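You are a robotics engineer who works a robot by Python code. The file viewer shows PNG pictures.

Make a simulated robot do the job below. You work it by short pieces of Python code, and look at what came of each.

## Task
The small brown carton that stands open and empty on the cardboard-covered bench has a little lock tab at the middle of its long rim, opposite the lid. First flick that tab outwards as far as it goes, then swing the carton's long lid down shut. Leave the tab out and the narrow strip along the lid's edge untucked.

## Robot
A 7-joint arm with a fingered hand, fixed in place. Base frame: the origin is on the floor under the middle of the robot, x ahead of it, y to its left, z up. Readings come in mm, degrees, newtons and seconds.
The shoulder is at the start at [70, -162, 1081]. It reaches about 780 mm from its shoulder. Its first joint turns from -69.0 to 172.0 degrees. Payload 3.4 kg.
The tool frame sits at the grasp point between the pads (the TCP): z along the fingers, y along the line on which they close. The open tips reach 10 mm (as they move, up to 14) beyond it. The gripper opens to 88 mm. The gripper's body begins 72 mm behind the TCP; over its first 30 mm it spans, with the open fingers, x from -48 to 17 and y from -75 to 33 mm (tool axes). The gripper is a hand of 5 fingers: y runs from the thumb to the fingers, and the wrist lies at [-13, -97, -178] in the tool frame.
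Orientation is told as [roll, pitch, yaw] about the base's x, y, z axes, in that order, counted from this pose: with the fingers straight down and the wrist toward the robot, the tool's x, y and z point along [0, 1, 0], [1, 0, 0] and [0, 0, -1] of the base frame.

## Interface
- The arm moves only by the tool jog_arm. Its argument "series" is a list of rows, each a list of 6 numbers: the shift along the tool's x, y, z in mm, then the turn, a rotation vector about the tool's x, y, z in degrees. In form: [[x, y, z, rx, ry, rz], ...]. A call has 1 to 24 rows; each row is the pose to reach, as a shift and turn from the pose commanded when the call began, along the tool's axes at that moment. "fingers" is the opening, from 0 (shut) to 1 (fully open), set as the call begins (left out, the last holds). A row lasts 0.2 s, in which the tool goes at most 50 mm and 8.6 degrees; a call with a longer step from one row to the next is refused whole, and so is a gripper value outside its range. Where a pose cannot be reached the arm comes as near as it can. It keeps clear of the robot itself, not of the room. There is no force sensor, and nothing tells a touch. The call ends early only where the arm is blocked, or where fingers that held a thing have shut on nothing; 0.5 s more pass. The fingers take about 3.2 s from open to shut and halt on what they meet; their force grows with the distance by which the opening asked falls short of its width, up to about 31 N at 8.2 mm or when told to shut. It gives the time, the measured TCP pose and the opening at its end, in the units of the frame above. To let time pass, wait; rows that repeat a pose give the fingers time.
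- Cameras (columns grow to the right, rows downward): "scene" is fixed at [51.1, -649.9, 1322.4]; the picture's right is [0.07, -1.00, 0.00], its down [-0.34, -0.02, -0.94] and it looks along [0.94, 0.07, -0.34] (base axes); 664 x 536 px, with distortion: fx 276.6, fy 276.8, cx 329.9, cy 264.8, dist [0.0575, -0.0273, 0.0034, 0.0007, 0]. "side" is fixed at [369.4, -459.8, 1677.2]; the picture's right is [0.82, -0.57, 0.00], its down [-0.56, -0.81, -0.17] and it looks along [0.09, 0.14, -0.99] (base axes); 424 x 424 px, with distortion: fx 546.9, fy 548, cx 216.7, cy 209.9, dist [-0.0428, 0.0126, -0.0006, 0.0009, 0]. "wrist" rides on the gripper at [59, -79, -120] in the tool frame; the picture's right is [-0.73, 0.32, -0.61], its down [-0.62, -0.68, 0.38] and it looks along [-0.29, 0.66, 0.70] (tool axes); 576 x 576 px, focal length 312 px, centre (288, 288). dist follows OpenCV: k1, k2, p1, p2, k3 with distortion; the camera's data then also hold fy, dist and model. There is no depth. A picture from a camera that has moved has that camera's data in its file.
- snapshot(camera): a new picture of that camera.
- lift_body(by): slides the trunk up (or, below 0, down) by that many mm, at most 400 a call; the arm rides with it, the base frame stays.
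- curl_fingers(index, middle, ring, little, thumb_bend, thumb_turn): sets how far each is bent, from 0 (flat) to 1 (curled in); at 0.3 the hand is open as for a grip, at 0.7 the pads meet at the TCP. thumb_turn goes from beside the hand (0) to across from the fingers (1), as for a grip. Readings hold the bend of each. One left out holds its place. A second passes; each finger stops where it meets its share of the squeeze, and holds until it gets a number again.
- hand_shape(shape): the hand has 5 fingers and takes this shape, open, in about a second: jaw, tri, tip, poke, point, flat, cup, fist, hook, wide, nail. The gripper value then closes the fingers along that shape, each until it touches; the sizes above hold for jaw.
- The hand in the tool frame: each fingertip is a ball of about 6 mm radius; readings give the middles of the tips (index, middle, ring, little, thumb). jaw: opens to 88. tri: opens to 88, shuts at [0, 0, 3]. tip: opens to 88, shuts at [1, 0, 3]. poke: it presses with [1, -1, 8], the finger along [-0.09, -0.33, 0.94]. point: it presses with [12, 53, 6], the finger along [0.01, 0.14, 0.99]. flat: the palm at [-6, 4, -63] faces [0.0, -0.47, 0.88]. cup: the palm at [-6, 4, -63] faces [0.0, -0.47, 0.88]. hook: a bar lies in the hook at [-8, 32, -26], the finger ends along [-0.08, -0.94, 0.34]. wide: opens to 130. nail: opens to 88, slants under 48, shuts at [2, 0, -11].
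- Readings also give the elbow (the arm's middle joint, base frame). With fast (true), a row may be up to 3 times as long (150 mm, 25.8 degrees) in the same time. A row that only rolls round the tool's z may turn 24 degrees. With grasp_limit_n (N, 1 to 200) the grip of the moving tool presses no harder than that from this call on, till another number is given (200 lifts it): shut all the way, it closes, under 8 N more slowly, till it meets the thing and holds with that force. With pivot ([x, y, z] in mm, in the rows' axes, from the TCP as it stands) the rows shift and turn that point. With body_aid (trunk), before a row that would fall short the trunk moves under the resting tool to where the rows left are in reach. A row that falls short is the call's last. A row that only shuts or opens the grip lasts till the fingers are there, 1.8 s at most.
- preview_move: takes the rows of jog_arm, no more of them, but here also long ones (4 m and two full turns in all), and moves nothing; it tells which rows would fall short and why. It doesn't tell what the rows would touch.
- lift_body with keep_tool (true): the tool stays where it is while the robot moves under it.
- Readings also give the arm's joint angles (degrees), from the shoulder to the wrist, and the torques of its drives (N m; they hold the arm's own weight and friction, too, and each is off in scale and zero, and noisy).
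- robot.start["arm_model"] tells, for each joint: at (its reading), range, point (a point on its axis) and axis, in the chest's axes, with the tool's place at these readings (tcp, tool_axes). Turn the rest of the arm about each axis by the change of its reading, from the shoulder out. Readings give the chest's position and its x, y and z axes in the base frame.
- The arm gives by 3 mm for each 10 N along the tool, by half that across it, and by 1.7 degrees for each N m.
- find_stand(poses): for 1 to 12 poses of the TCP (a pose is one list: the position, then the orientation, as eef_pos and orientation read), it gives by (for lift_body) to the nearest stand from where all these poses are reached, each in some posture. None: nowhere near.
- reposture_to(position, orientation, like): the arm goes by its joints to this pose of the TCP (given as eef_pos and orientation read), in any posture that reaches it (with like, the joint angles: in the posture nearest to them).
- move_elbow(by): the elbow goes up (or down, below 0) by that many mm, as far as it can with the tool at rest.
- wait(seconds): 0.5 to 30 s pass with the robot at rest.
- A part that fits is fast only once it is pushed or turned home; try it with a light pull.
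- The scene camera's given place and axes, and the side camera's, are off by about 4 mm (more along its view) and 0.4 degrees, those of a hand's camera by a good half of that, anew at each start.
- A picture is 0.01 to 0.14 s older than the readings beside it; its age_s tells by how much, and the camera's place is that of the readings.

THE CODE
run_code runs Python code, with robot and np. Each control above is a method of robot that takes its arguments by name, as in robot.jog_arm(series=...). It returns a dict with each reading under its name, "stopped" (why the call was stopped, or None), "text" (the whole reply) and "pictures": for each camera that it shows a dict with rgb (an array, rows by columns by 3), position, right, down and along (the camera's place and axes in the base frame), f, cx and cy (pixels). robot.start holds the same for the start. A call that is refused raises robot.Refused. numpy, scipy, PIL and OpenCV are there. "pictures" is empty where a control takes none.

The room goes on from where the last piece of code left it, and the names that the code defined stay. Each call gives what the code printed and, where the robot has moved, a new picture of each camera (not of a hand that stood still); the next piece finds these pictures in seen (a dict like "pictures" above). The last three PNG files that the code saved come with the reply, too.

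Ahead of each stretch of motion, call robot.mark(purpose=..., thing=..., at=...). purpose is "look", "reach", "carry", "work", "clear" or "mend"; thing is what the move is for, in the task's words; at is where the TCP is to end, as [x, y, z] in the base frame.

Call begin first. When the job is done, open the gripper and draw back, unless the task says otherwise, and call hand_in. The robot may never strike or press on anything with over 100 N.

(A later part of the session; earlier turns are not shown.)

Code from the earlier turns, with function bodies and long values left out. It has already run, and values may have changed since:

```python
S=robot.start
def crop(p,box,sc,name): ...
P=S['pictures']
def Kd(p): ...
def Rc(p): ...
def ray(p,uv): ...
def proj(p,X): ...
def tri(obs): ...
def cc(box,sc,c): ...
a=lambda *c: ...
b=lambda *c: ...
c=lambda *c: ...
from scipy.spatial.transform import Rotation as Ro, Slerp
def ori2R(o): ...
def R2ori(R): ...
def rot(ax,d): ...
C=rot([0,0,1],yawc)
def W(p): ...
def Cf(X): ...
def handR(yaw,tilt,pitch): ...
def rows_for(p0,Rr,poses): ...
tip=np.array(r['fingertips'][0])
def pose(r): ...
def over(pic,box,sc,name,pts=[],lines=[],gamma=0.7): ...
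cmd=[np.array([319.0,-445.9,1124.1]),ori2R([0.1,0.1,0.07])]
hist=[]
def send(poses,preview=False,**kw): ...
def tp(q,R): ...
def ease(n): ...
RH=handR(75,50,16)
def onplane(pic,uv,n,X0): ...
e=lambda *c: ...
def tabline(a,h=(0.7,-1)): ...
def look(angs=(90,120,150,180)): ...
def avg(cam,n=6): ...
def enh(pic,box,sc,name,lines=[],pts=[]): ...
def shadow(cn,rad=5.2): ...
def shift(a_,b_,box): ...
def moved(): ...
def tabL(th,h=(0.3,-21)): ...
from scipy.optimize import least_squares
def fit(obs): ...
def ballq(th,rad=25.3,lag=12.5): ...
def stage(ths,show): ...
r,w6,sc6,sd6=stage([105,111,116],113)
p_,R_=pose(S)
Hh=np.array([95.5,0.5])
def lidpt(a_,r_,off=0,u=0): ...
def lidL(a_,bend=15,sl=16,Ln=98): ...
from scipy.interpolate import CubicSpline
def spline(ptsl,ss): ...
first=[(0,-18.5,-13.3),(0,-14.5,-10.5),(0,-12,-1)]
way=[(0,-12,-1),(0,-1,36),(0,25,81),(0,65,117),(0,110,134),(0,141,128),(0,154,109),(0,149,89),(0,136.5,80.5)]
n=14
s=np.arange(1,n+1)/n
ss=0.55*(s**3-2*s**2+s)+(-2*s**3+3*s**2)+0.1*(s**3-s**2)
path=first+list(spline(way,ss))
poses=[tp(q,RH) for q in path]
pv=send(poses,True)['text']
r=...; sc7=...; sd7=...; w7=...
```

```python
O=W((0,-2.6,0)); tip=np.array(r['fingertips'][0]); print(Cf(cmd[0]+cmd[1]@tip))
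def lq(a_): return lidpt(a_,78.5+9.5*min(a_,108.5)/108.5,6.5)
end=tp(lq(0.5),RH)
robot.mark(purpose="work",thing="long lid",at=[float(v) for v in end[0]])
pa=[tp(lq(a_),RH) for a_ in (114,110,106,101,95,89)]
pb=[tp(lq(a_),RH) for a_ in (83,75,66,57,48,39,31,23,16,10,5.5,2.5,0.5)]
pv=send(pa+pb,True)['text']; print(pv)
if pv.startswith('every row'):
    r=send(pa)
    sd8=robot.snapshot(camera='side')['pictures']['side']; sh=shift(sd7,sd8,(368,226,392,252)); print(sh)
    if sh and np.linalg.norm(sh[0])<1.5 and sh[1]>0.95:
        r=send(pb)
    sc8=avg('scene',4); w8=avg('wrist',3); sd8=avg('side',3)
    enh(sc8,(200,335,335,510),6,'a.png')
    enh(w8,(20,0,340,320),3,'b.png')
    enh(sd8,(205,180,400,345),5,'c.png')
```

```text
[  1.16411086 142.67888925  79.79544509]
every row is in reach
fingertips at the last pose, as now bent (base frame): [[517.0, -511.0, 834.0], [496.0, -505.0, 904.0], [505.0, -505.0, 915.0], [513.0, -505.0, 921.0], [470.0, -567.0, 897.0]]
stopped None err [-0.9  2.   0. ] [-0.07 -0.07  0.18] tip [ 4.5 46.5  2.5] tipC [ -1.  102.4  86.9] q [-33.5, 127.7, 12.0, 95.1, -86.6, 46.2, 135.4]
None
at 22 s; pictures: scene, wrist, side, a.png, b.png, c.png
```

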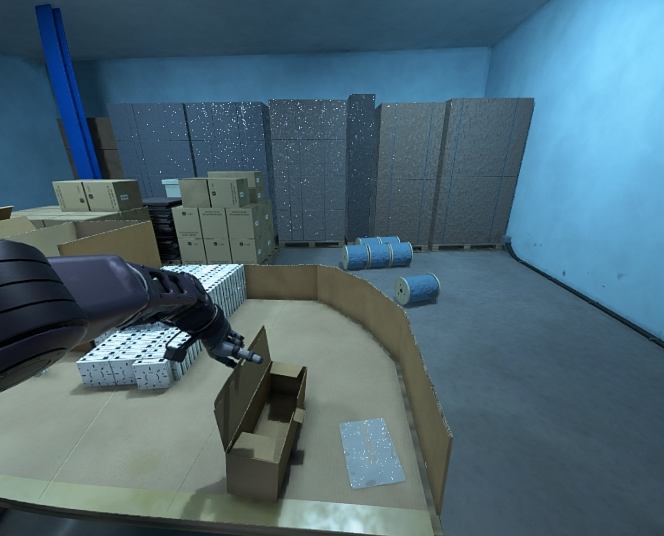

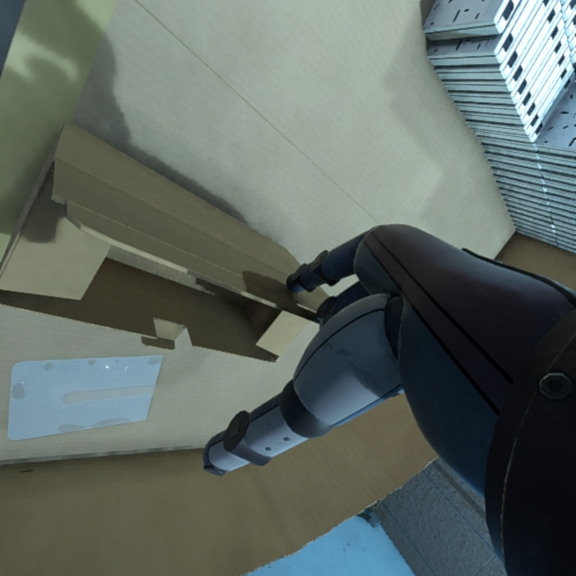

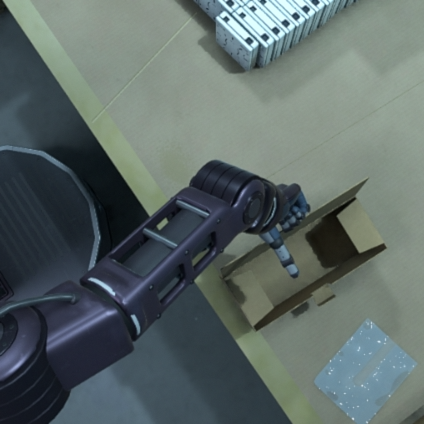

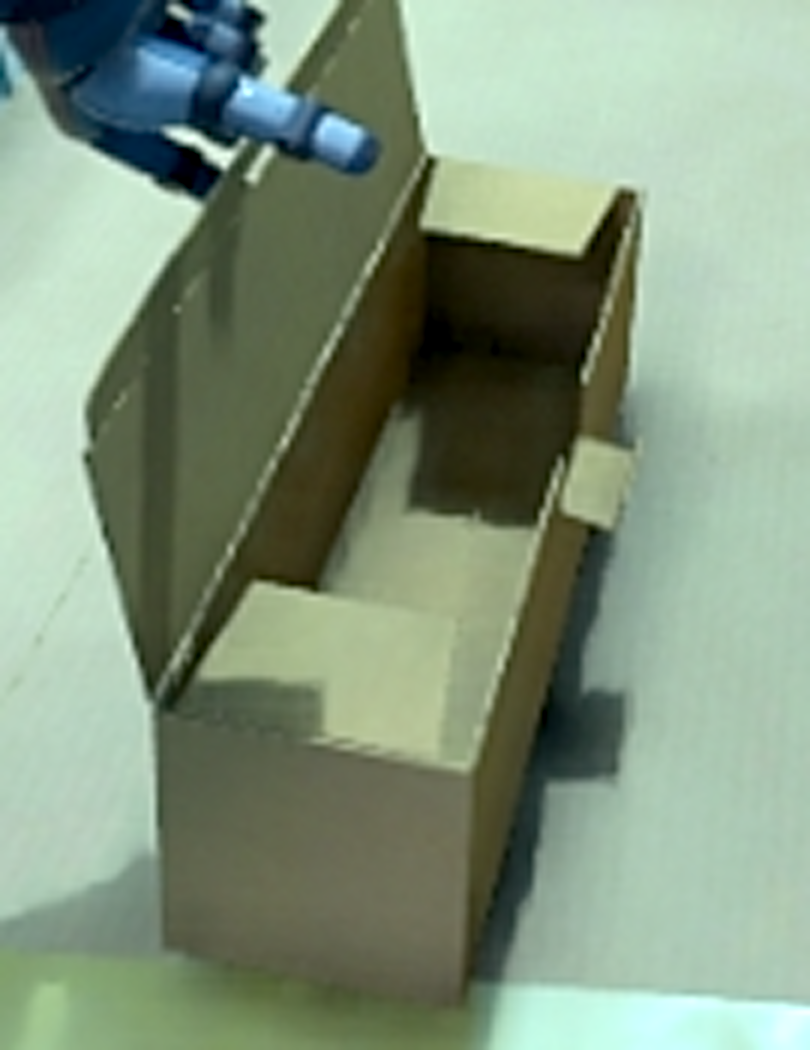

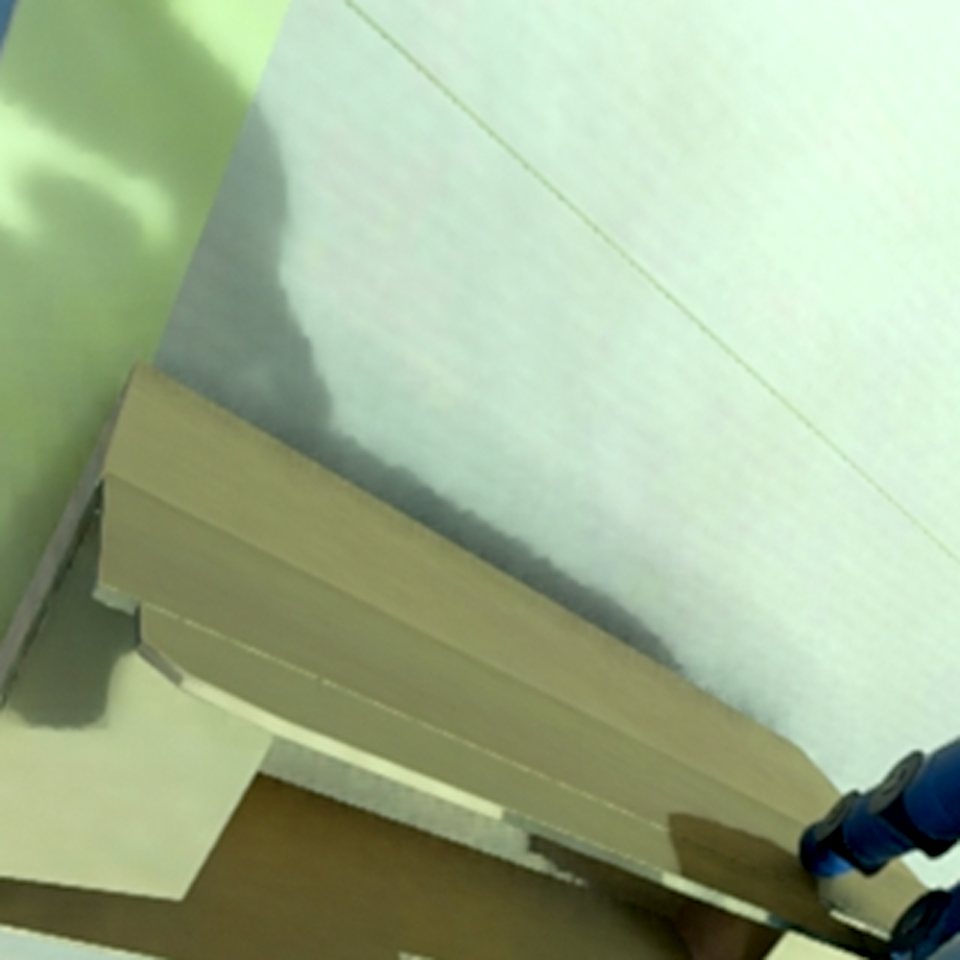

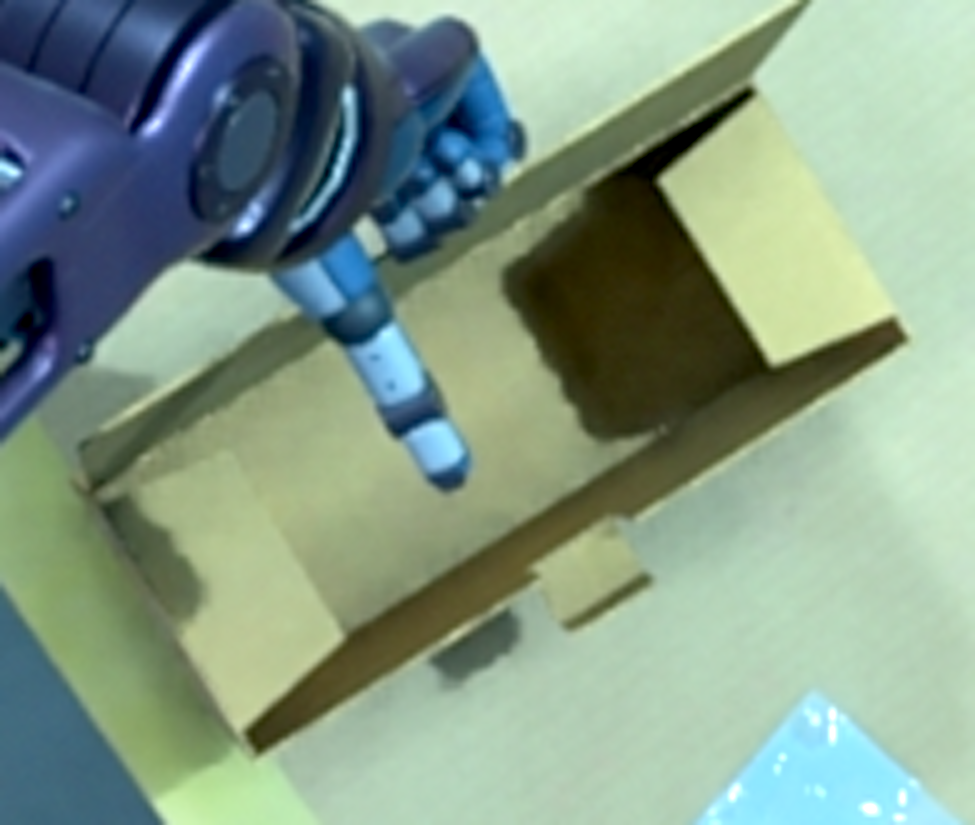

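```python
print(r['text'])
HB=-110.0
def body(q,phi,dv=0,du=0,dy=0):
    q=np.array(q,float)-[0,-0.5,HB]
    return W(rot([0,0,1],dy)@(rot([1,0,0],phi)@q)+[du,-0.5+dv,HB])
def wire(phi,al,dv=0,du=0,dy=0,bend=0):
    B=lambda q:body(q,phi,dv,du,dy)
    Ls=[[B(q) for q in [(-121,-.5,-.5),(121,-.5,-.5),(121,96,-.5),(-121,96,-.5),(-121,-.5,-.5),(-121,-.5,HB),(-121,96,HB),(-121,96,-.5)]],[B((-121,-.5,HB)),B((121,-.5,HB)),B((121,-.5,-.5))]]
    Ls.append([B(lidpt(al,r_,0,u)) for u,r_ in [(-120,0),(-120,96),(120,96),(120,0)]])
    b_=np.radians(bend)
    Ls.append([B(lidpt(al,96+16*np.cos(b_),-16*np.sin(b_),u)) for u in (-110,110)])
    return Ls
def fitbox(obs,x0):
    def f(x):
        out=[]
        for pic,nm,uv in obs:
            q={'nearR':(-121,-.5,-.5),'farR':(121,-.5,-.5),'nearL':(-121,96,-.5),'farL':(121,96,0),'botR':(-121,-.5,HB),'botL':(-121,96,HB),'botFL':(121,96,HB),'lidN':lidpt(x[1],96,0,-120.5),'lidF':lidpt(x[1],96,0,120.5)}[nm]
            out.append(proj(pic,body(q,x[0],x[2],x[3],x[4]))[0]-uv)
        return np.concatenate(out)
    s=least_squares(f,x0); print('phi,al,dv,du,yaw',s.x.round(1),s.fun.round(1)); return s.x
A=lambda *c:cc((200,335),6,c);B_=lambda *c:cc((20,0),3,c);D=lambda *c:cc((205,180),5,c)
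x8=fitbox([(sc8,'nearR',A(473,772)),(sc8,'farR',A(640,190)),(sc8,'nearL',A(155,708)),(sc8,'botR',A(466,1006)),(sc8,'botL',A(163,947)),(sc8,'lidN',A(85,455)),
(w8,'nearL',B_(104,474)),(w8,'lidN',B_(96,590)),(w8,'botL',B_(135,360)),(w8,'botFL',B_(800,745)),(sd8,'nearR',D(257,756)),(sd8,'farR',D(912,342)),(sd8,'farL',D(750,85))],[5,95,0,0,0])
enh(sc8,(200,315,335,510),5,'a.png',wire(*x8)); enh(w8,(0,100,340,380),3,'b.png',wire(*x8))
for h in hist: print(h['joint torques'])
```

```text
t: 21.7
eef_pos: [501.9, -452.3, 946.0]
orientation: [-36.6, 39.8, 50.9]
grip_width: 81.8
shape: fingers
bend: [0.33, 1.0, 1.0, 1.0, 0.34, 0.97]
fingertips: [[4.5, 46.5, 2.5], [-7.6, -5.8, -47.8], [-21.4, -7.5, -53.6], [-31.4, -7.3, -55.6], [4.4, -50.9, 1.3]]
joint angles: [-33.5, 127.7, 12.0, 95.1, -86.6, 46.2, 135.4]
joint torques: [7.26, 5.69, 2.92, -1.41, -0.21, -0.18, 0.08]
elbow: [202.9, -401.0, 1222.7]
joints allow a turn about the tool's z of: [20.0, -60.0]
trunk travel left (down, up): [-567.0, 373.0]
chest position: [0.4, -3.5, 1082.2]
chest axes: [[1.0, 0.0, -0.0005], [0.0, 1.0, 0.0023], [0.0005, -0.0023, 1.0]]
phi,al,dv,du,yaw [ 5.600e+00  1.009e+02  1.700e+00 -1.000e-01 -1.000e-01] [-2.  -0.  -0.7  1.3 -1.4  0.3 -2.9  2.3 -1.3  1.7 -1.  -0.5 -1.6  1.5
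  1.6  0.9 -0.2  0.1 -4.6 -1.6  1.  -0.3  0.3 -0.8  0.1 -1.8]
[8.69, 4.82, 1.16, -1.73, -0.04, -0.34, 0.08]
[8.85, 4.61, 1.34, -1.73, -0.08, -0.36, 0.06]
[8.57, 5.33, 1.55, -1.7, -0.05, -0.45, 0.05]
[7.99, 5.55, 1.87, -1.99, -0.04, -0.35, 0.04]
[8.61, 5.17, 1.93, -2.06, -0.03, -0.33, 0.06]
[8.01, 4.97, 2.0, -1.99, 0.01, -0.31, 0.02]
[8.14, 4.75, 1.56, -1.88, -0.03, -0.33, 0.02]
[8.4, 4.68, 2.67, -1.41, -0.19, -0.21, 0.07]
[7.26, 5.69, 2.92, -1.41, -0.21, -0.18, 0.08]
at 22 s; pictures: a.png, b.png
```

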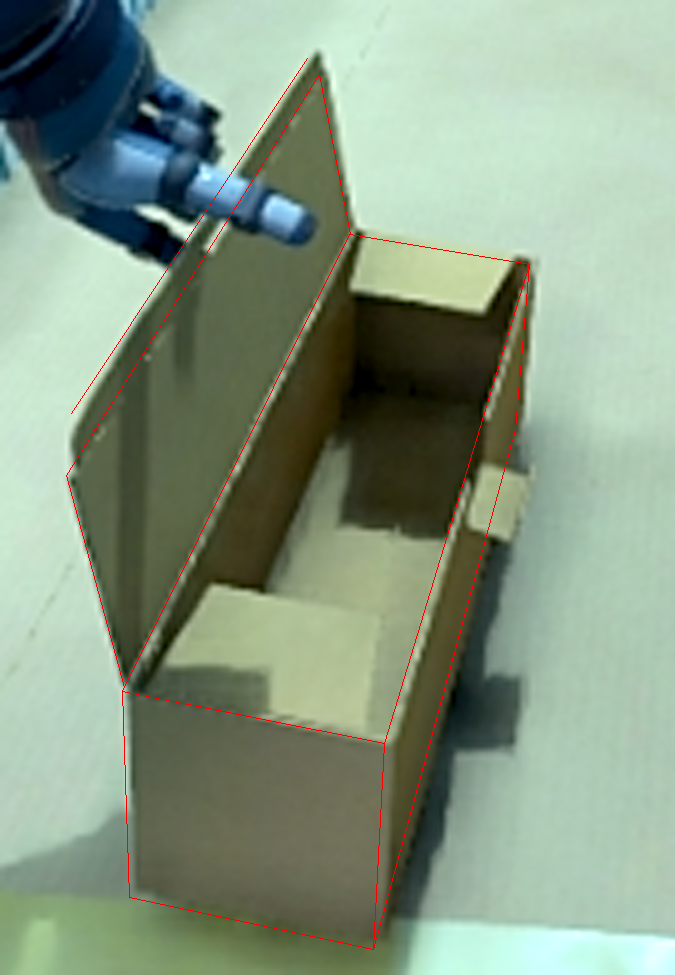

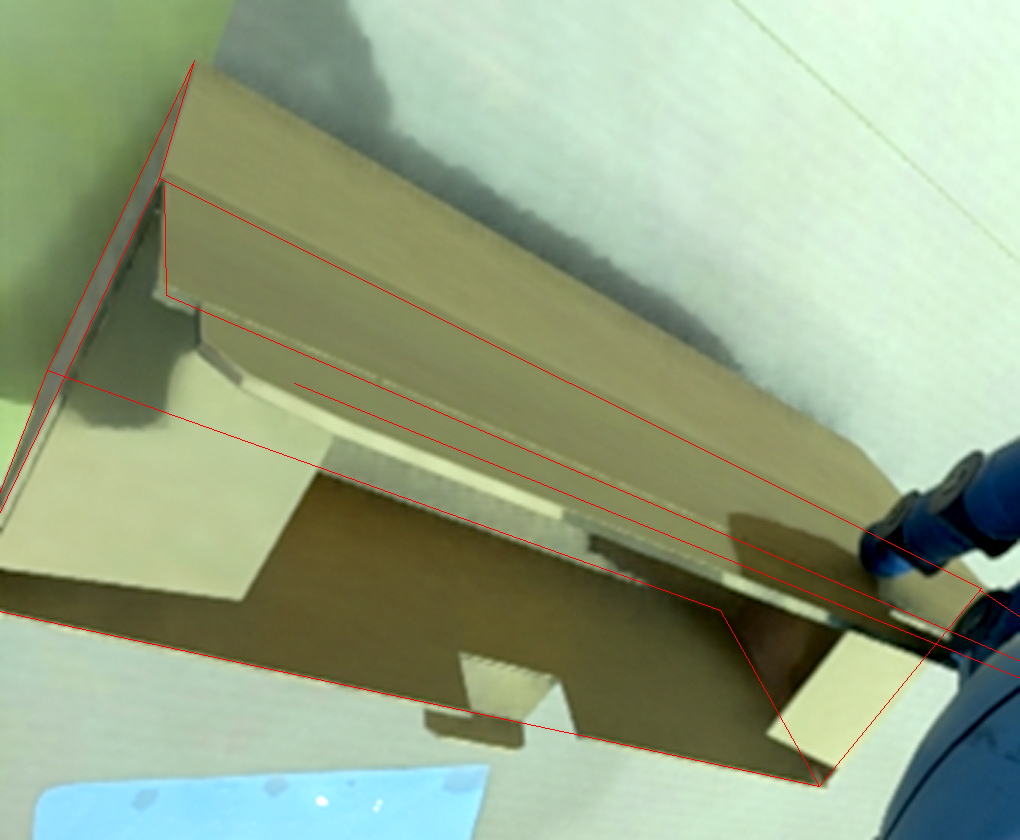

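```python
q0=Cf(cmd[0]+cmd[1]@tip)
mod=lambda s:Cf(body(lidpt(101-19*s,78.7-3*s,7),5.6*(1-s),1.2))
n=10; poses=[]
for s in np.arange(1,n+1)/n:
    poses.append(tp(q0+mod(s)-mod(0),handR(75,50+8*min(1,s*1.6),16)))
print(q0,mod(0),q0+mod(1)-mod(0))
RH2=handR(75,58,16)
pv=send(poses+[tp(lq(a_),RH2) for a_ in (60,40,20,0)],True)['text']; print(pv)
if pv.startswith('every row'):
    robot.mark(purpose="mend",thing="long lid",at=[float(v) for v in poses[-1][0]])
    r=send(poses)
    sc9=avg('scene',4); w9=avg('wrist',3); sd9=avg('side',3)
    print(shift(sd7,sd9,(368,226,392,252)))
    enh(sc9,(200,315,335,510),5,'a.png',wire(0,82))
    enh(w9,(0,100,340,380),3,'b.png')
    enh(sd9,(205,170,400,345),5,'c.png',wire(0,82))
```

```text
[1.97344135e-14 1.00492996e+02 8.68929246e+01] [4.57784756e-14 9.98341780e+01 8.70325545e+01] [-4.63392745e-14  9.37552908e+01  7.62978746e+01]
every row is in reach
fingertips at the last pose, as now bent (base frame): [[517.0, -511.0, 833.0], [496.0, -495.0, 902.0], [506.0, -494.0, 913.0], [514.0, -493.0, 919.0], [468.0, -556.0, 904.0]]
stopped None err [-0.7  0.6 -0.3] [ 0.01 -0.18 -0.05] tip [ 4.5 46.5  2.5] tipC [-0.6 94.4 76. ] q [-36.4, 133.2, 9.5, 97.6, -95.9, 46.1, 147.9]
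(array([0.83, 1.32], dtype=float32), 0.971)
at 24 s; pictures: scene, wrist, side, a.png, b.png, c.png
```

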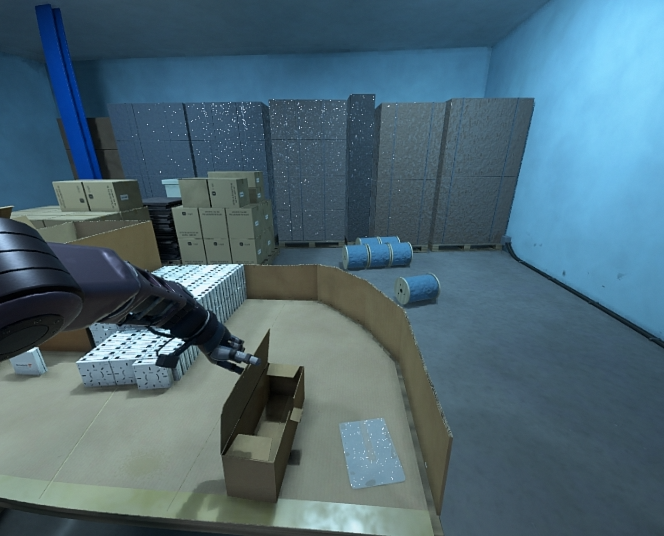

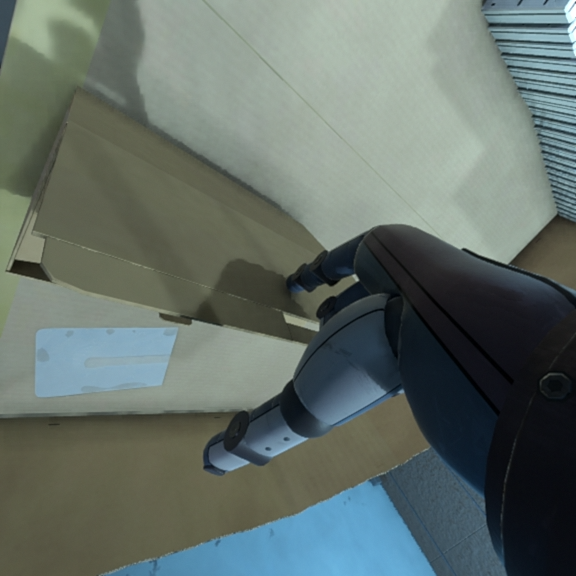

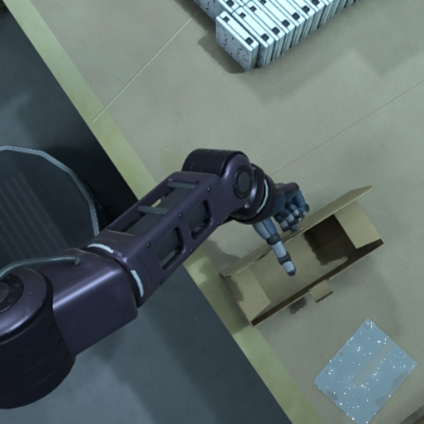

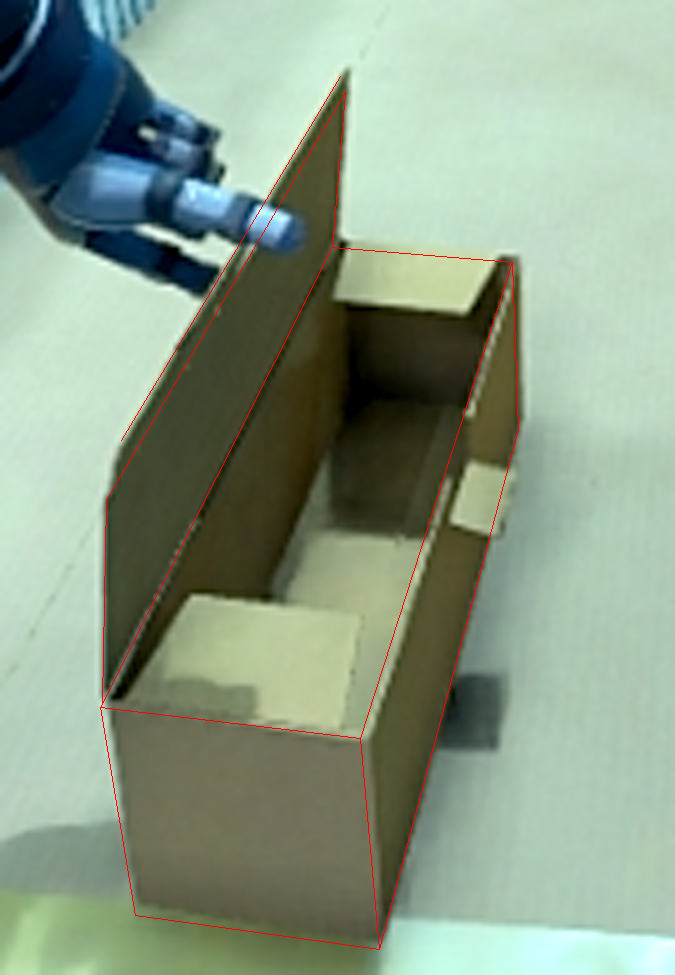

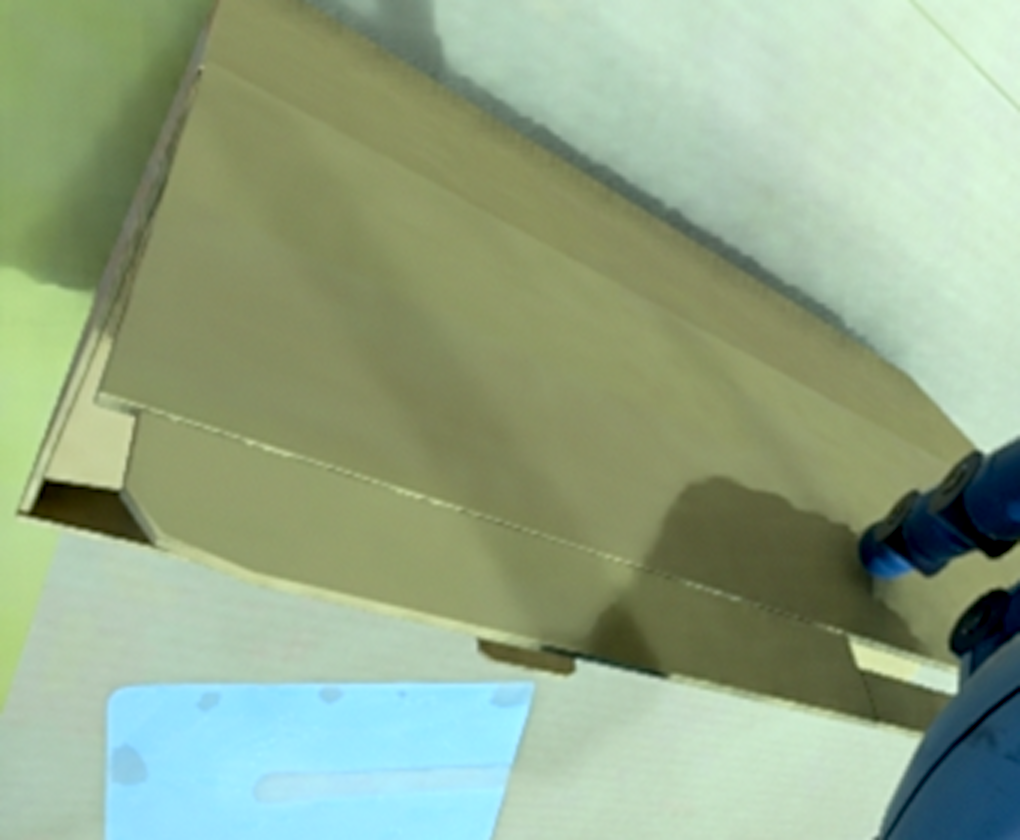

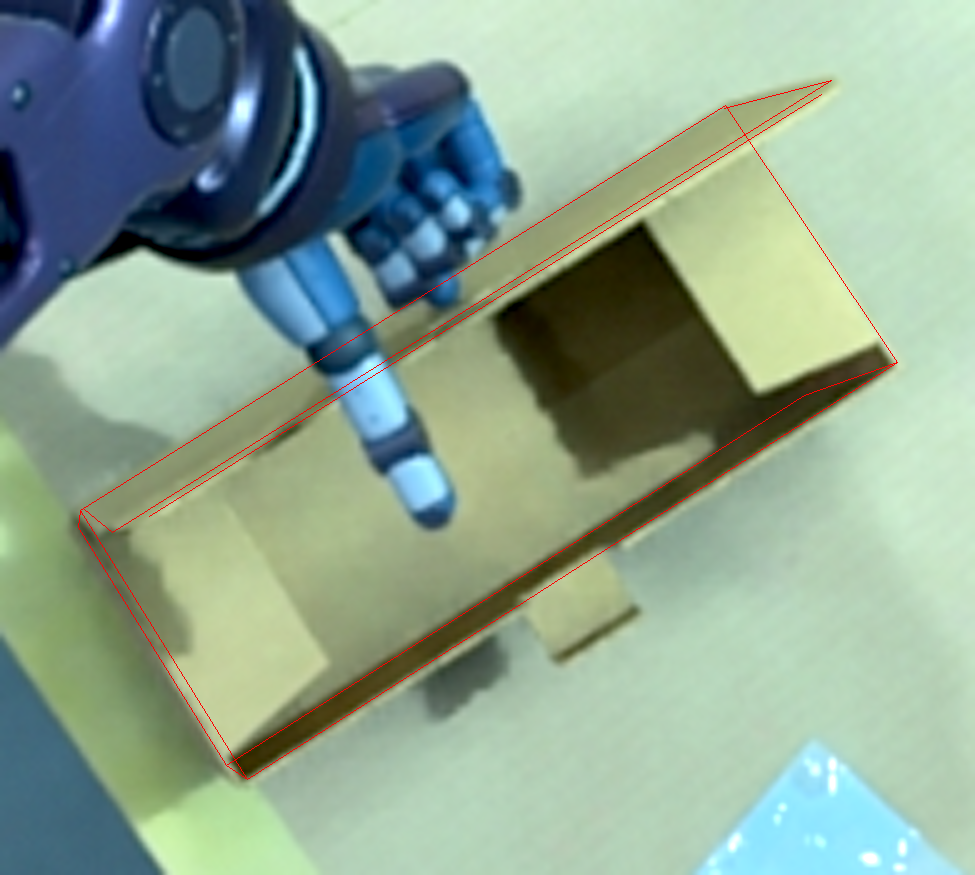

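```python
angs=[80,77.7,75.2,72.5,69.5,66.2,62.6,58.6,54.2,49.5,44.5,39.5,34.5,29.5,24.5,19.7,15.2,11,7.4,4.4,2,0.3]
def lq2(a_): return lidpt(a_,75.7-2.2*min(1,(82-a_)/12)-8*(82-a_)/82,7)+[0,1.8*max(0,(a_-40)/42),0]
poses=[tp(lq2(a_),RH2) for a_ in angs]
print(lq2(82),lq2(0.3))
pv=send(poses,True)['text']; print(pv)
if pv.startswith('every row'):
    robot.mark(purpose="work",thing="long lid",at=[float(v) for v in poses[-1][0]])
    r=send(poses)
    sc10=avg('scene',4); w10=avg('wrist',3); sd10=avg('side',3)
    enh(sc10,(200,345,335,510),6,'a.png',wire(0,0))
    enh(w10,(0,0,340,340),3,'b.png')
    enh(sd10,(205,170,400,345),5,'c.png',wire(0,0))
```

```text
[ 0.         93.69647274 76.43750451] [ 0.         30.00828171  7.84301292]
every row is in reach
fingertips at the last pose, as now bent (base frame): [[517.0, -498.0, 834.0], [497.0, -482.0, 903.0], [507.0, -481.0, 913.0], [515.0, -480.0, 920.0], [469.0, -543.0, 905.0]]
stopped None err [-0.7  1.4  3.7] [ 0.1  -0.37 -0.17] tip [ 5.1 45.1  4.8] tipC [-1.3 28.8 11.3] q [-46.5, 126.8, 8.3, 88.3, -100.9, 36.9, 144.2]
at 29 s; pictures: scene, wrist, side, a.png, b.png, c.png
```

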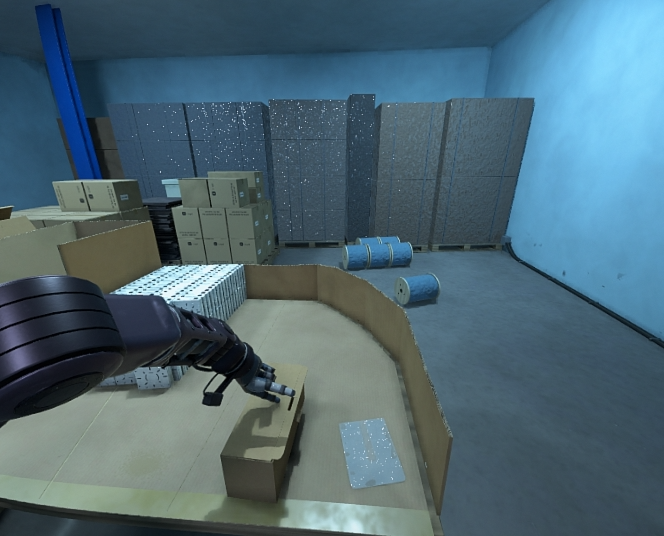

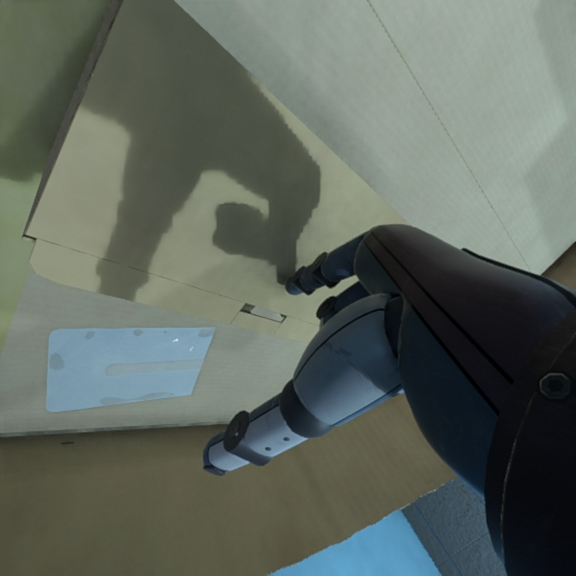

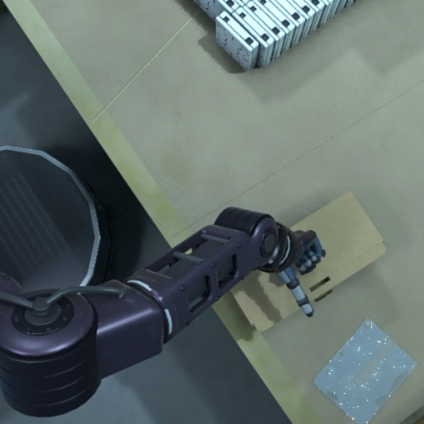

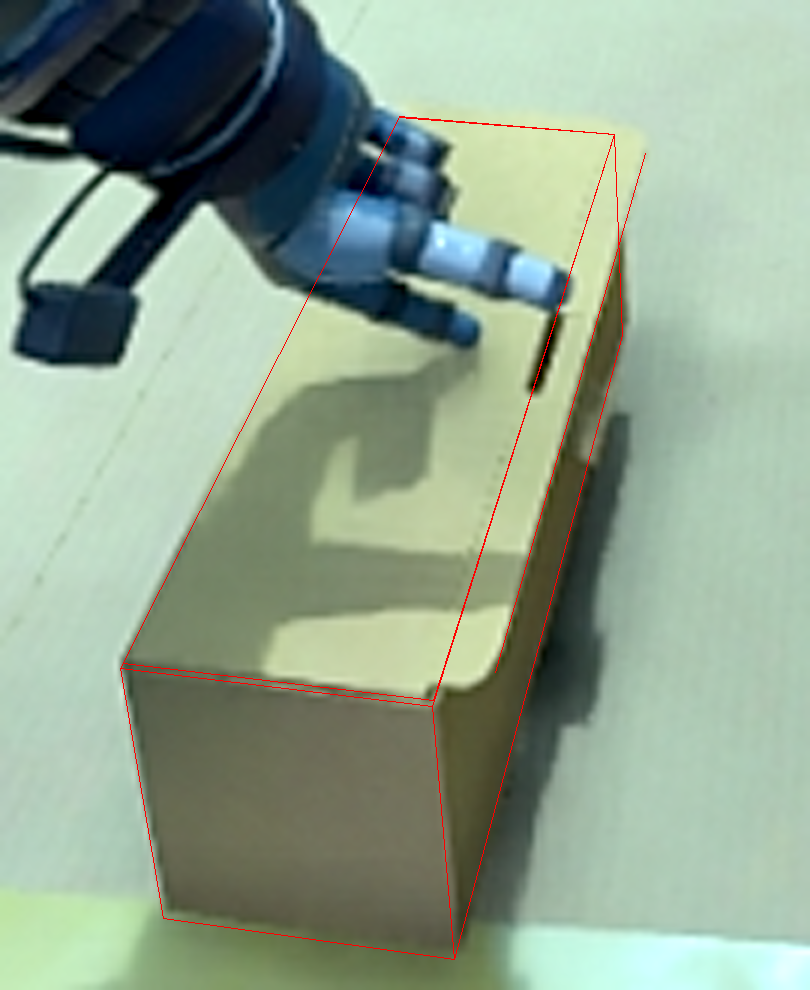

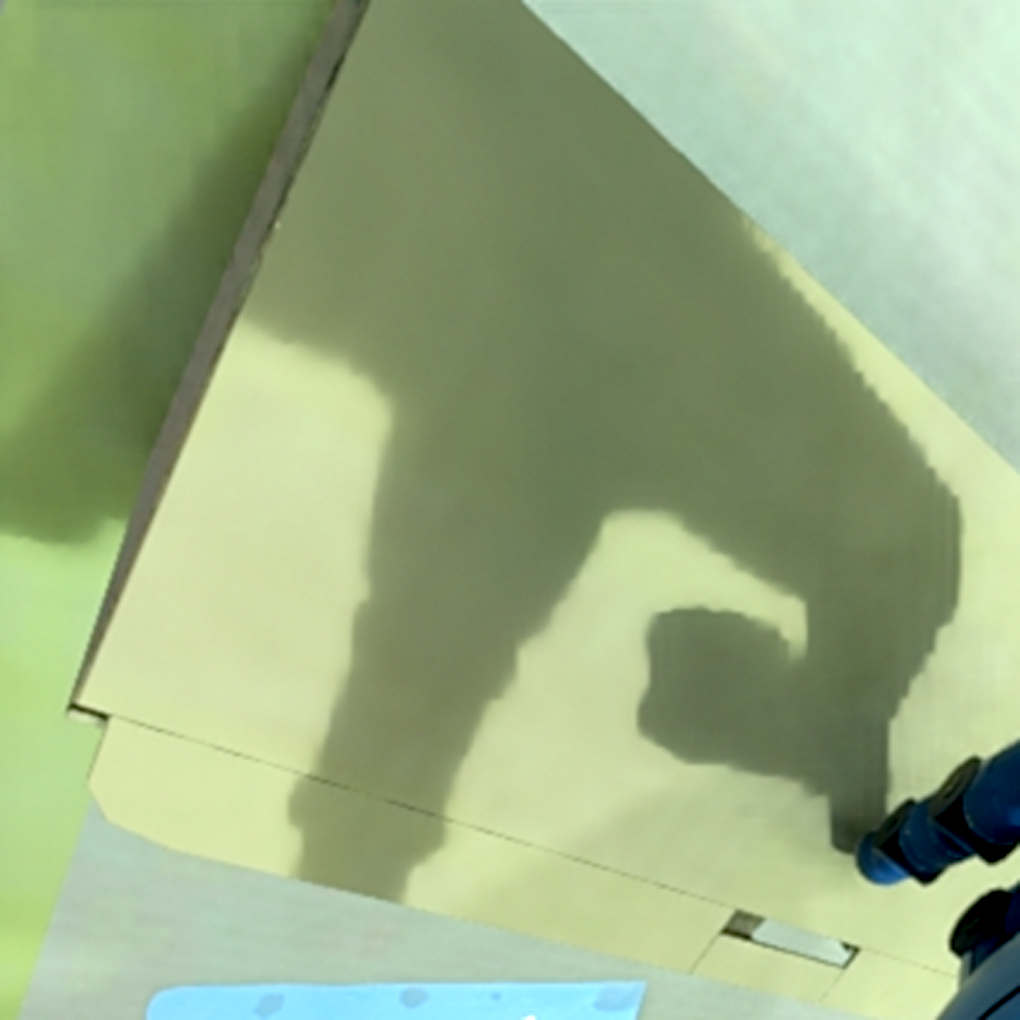

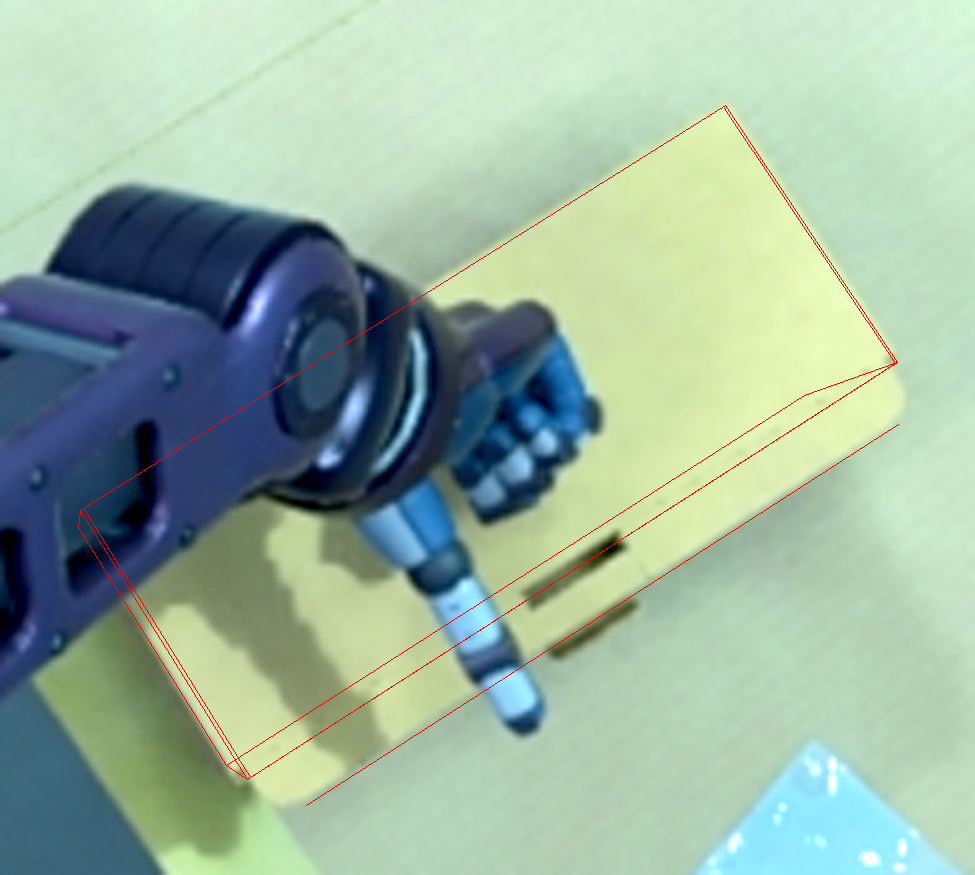

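```python
q=lq2(0.3)
poses=[tp(q+d_,RH2) for d_ in [(0,0,3),(0,0,9),(-1,0,19),(-4,1,33),(-8,2,48)]]
robot.mark(purpose="clear",thing="long lid",at=[float(v) for v in poses[-1][0]])
r=send(poses)
sc11=avg('scene',4); w11=avg('wrist',3); sd11=avg('side',3)
enh(sc10,(215,400,320,505),8,'a.png')
enh(sc11,(215,400,320,505),8,'b.png')
enh(sd11,(205,170,400,345),5,'c.png',wire(0,0))
print(shift(sd10,sd11,(368,226,392,260)),shift(sc10,sc11,(295,358,312,385)))
```

```text
stopped None err [-2.3  0.3 -0.4] [ 0.08 -0.25  0.05] tip [ 5.4 47.3  2.6] tipC [-10.6  32.7  54.5] q [-36.5, 126.0, 6.1, 91.6, -96.6, 42.5, 138.4]
(array([0.18, 0.13], dtype=float32), 0.661) None
at 30 s; pictures: scene, wrist, side, a.png, b.png, c.png
```

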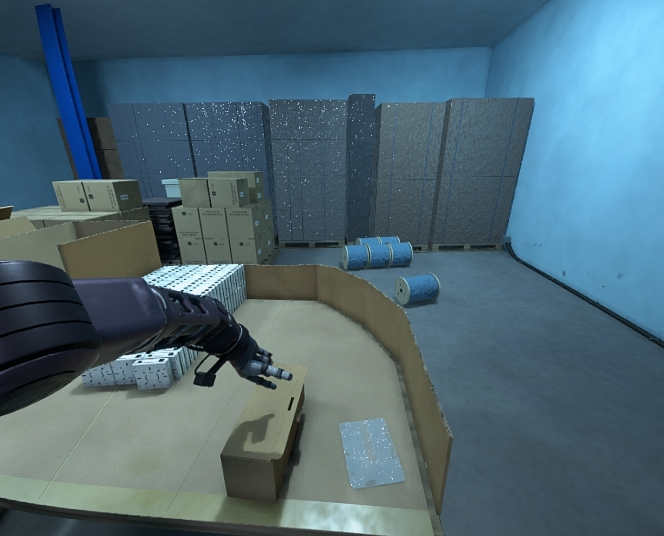

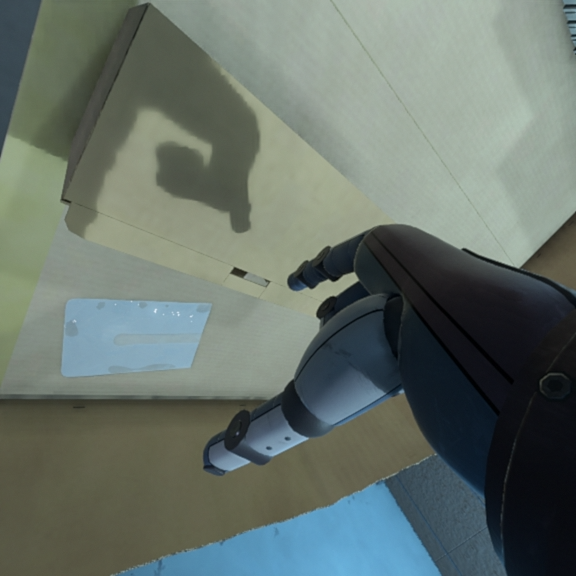

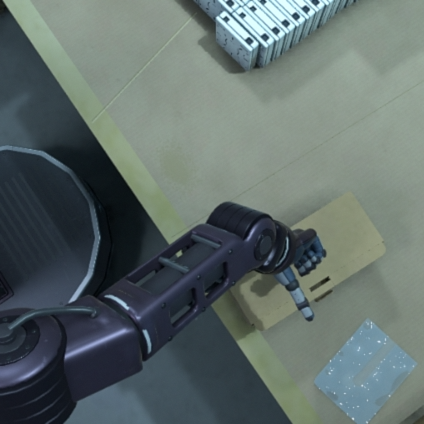

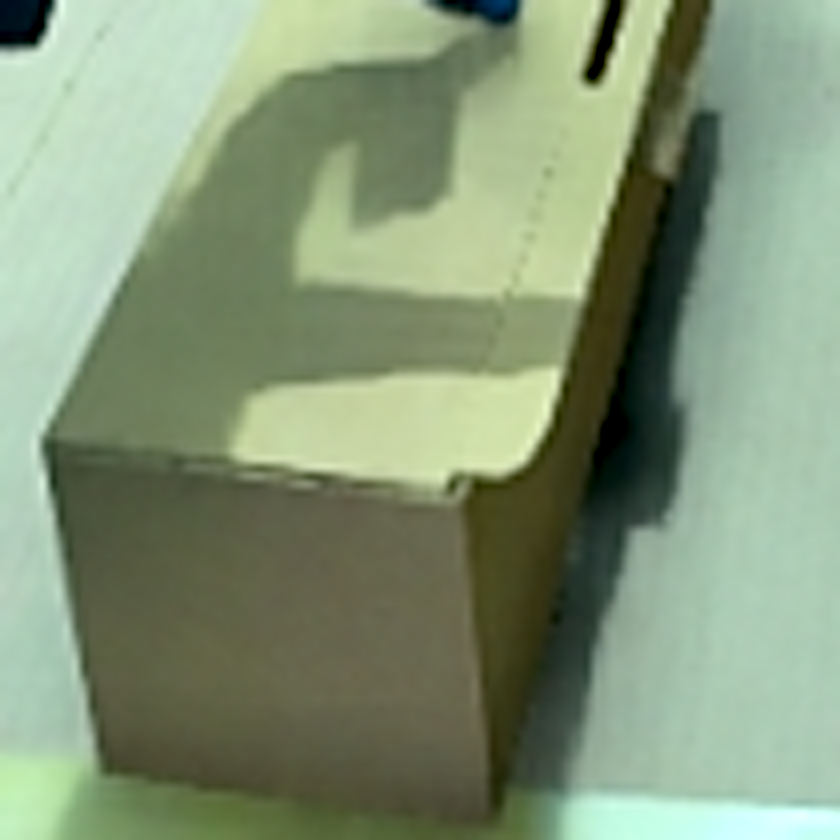

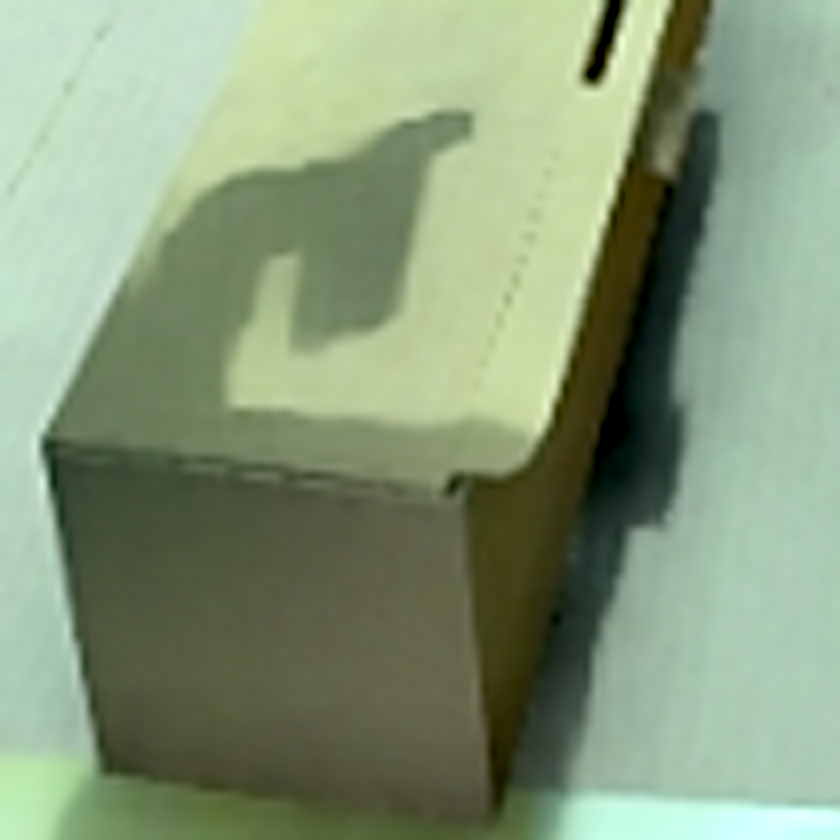

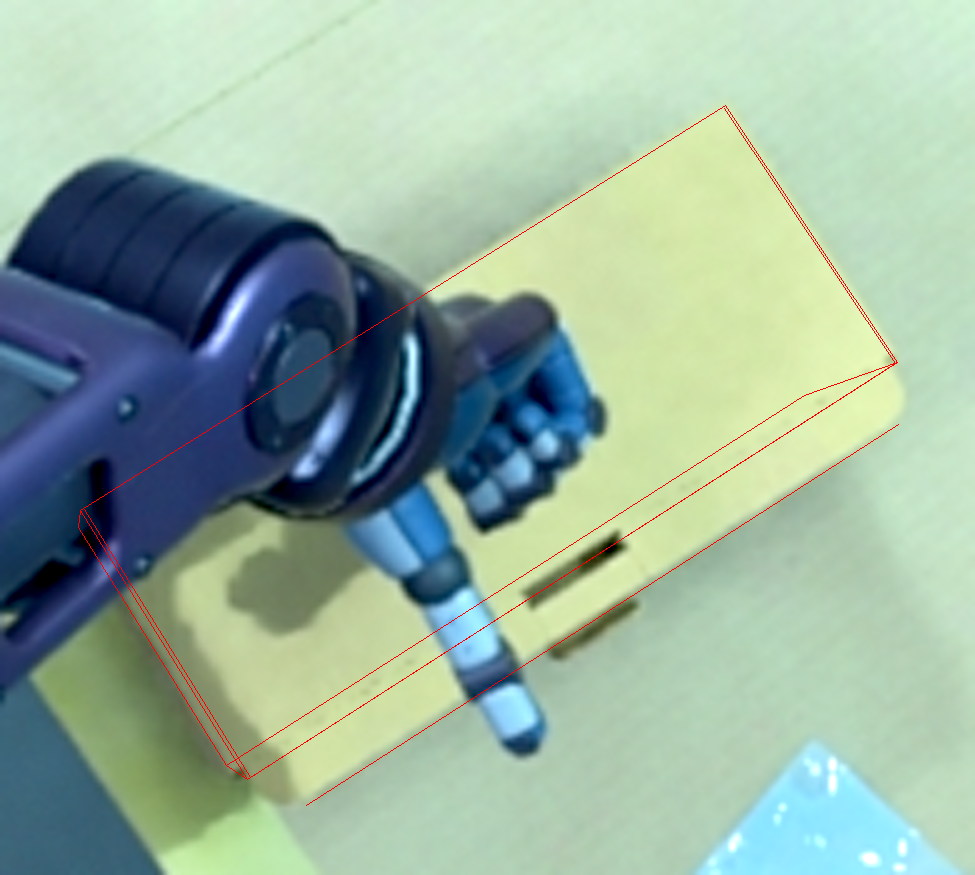

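```python
q0=Cf(cmd[0]+cmd[1]@tip); q1=q0+[-90,15,125]
sl=Slerp([0,1],Ro.from_matrix([RH2,handR(60,42,14)]))
poses=[tp(q0+(q1-q0)*s,sl(s).as_matrix()) for s in ease(9)]
pv=send(poses,True)['text']; print(pv)
if pv.startswith('every row'):
    robot.mark(purpose="clear",thing="carton",at=[float(v) for v in poses[-1][0]])
    r=send(poses,fingers=1.0); print(r['text'])
    sc12=avg('scene',4); sd12=avg('side',4)
    enh(sc12,(200,345,335,510),6,'a.png')
    enh(sd12,(290,255,350,315),14,'b.png',[[X_+C@np.array([0,2.6,0]) for X_ in tabL(103,(0.3,-22))]])
```

```text
every row is in reach
fingertips at the last pose, as now bent (base frame): [[421.0, -474.0, 1006.0], [388.0, -477.0, 1073.0], [396.0, -481.0, 1085.0], [403.0, -483.0, 1092.0], [357.0, -533.0, 1051.0]]
stopped None err [-0.4  0.8 -0.5] [-0.06  0.1  -0.14] tip [12.1 52.   0.2] tipC [-101.1   55.6  175.5] q [19.0, 117.6, -18.9, 104.9, -79.6, 56.1, 127.6]
t: 33.5
eef_pos: [393.0, -503.3, 1030.8]
orientation: [-36.5, 26.3, 42.6]
grip_width: 80.2
shape: point
bend: [0.3, 1.0, 1.0, 1.0, 0.98, 0.87]
fingertips: [[12.1, 52.0, 0.2], [-7.6, -5.8, -47.8], [-21.4, -7.5, -53.6], [-31.4, -7.3, -55.6], [15.4, 25.7, -21.5]]
joint angles: [19.0, 117.6, -18.9, 104.9, -79.6, 56.1, 127.6]
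joint torques: [3.07, 7.6, 3.65, -1.33, 0.04, -0.36, 0.03]
elbow: [50.0, -439.4, 1215.9]
joints allow a turn about the tool's z of: [30.0, -90.0]
trunk travel left (down, up): [-567.0, 373.0]
chest position: [-0.3, -3.2, 1081.6]
chest axes: [[1.0, 0.0, 0.0002], [0.0, 1.0, 0.0025], [-0.0002, -0.0025, 1.0]]
at 34 s; pictures: scene, wrist, side, a.png, b.png
```

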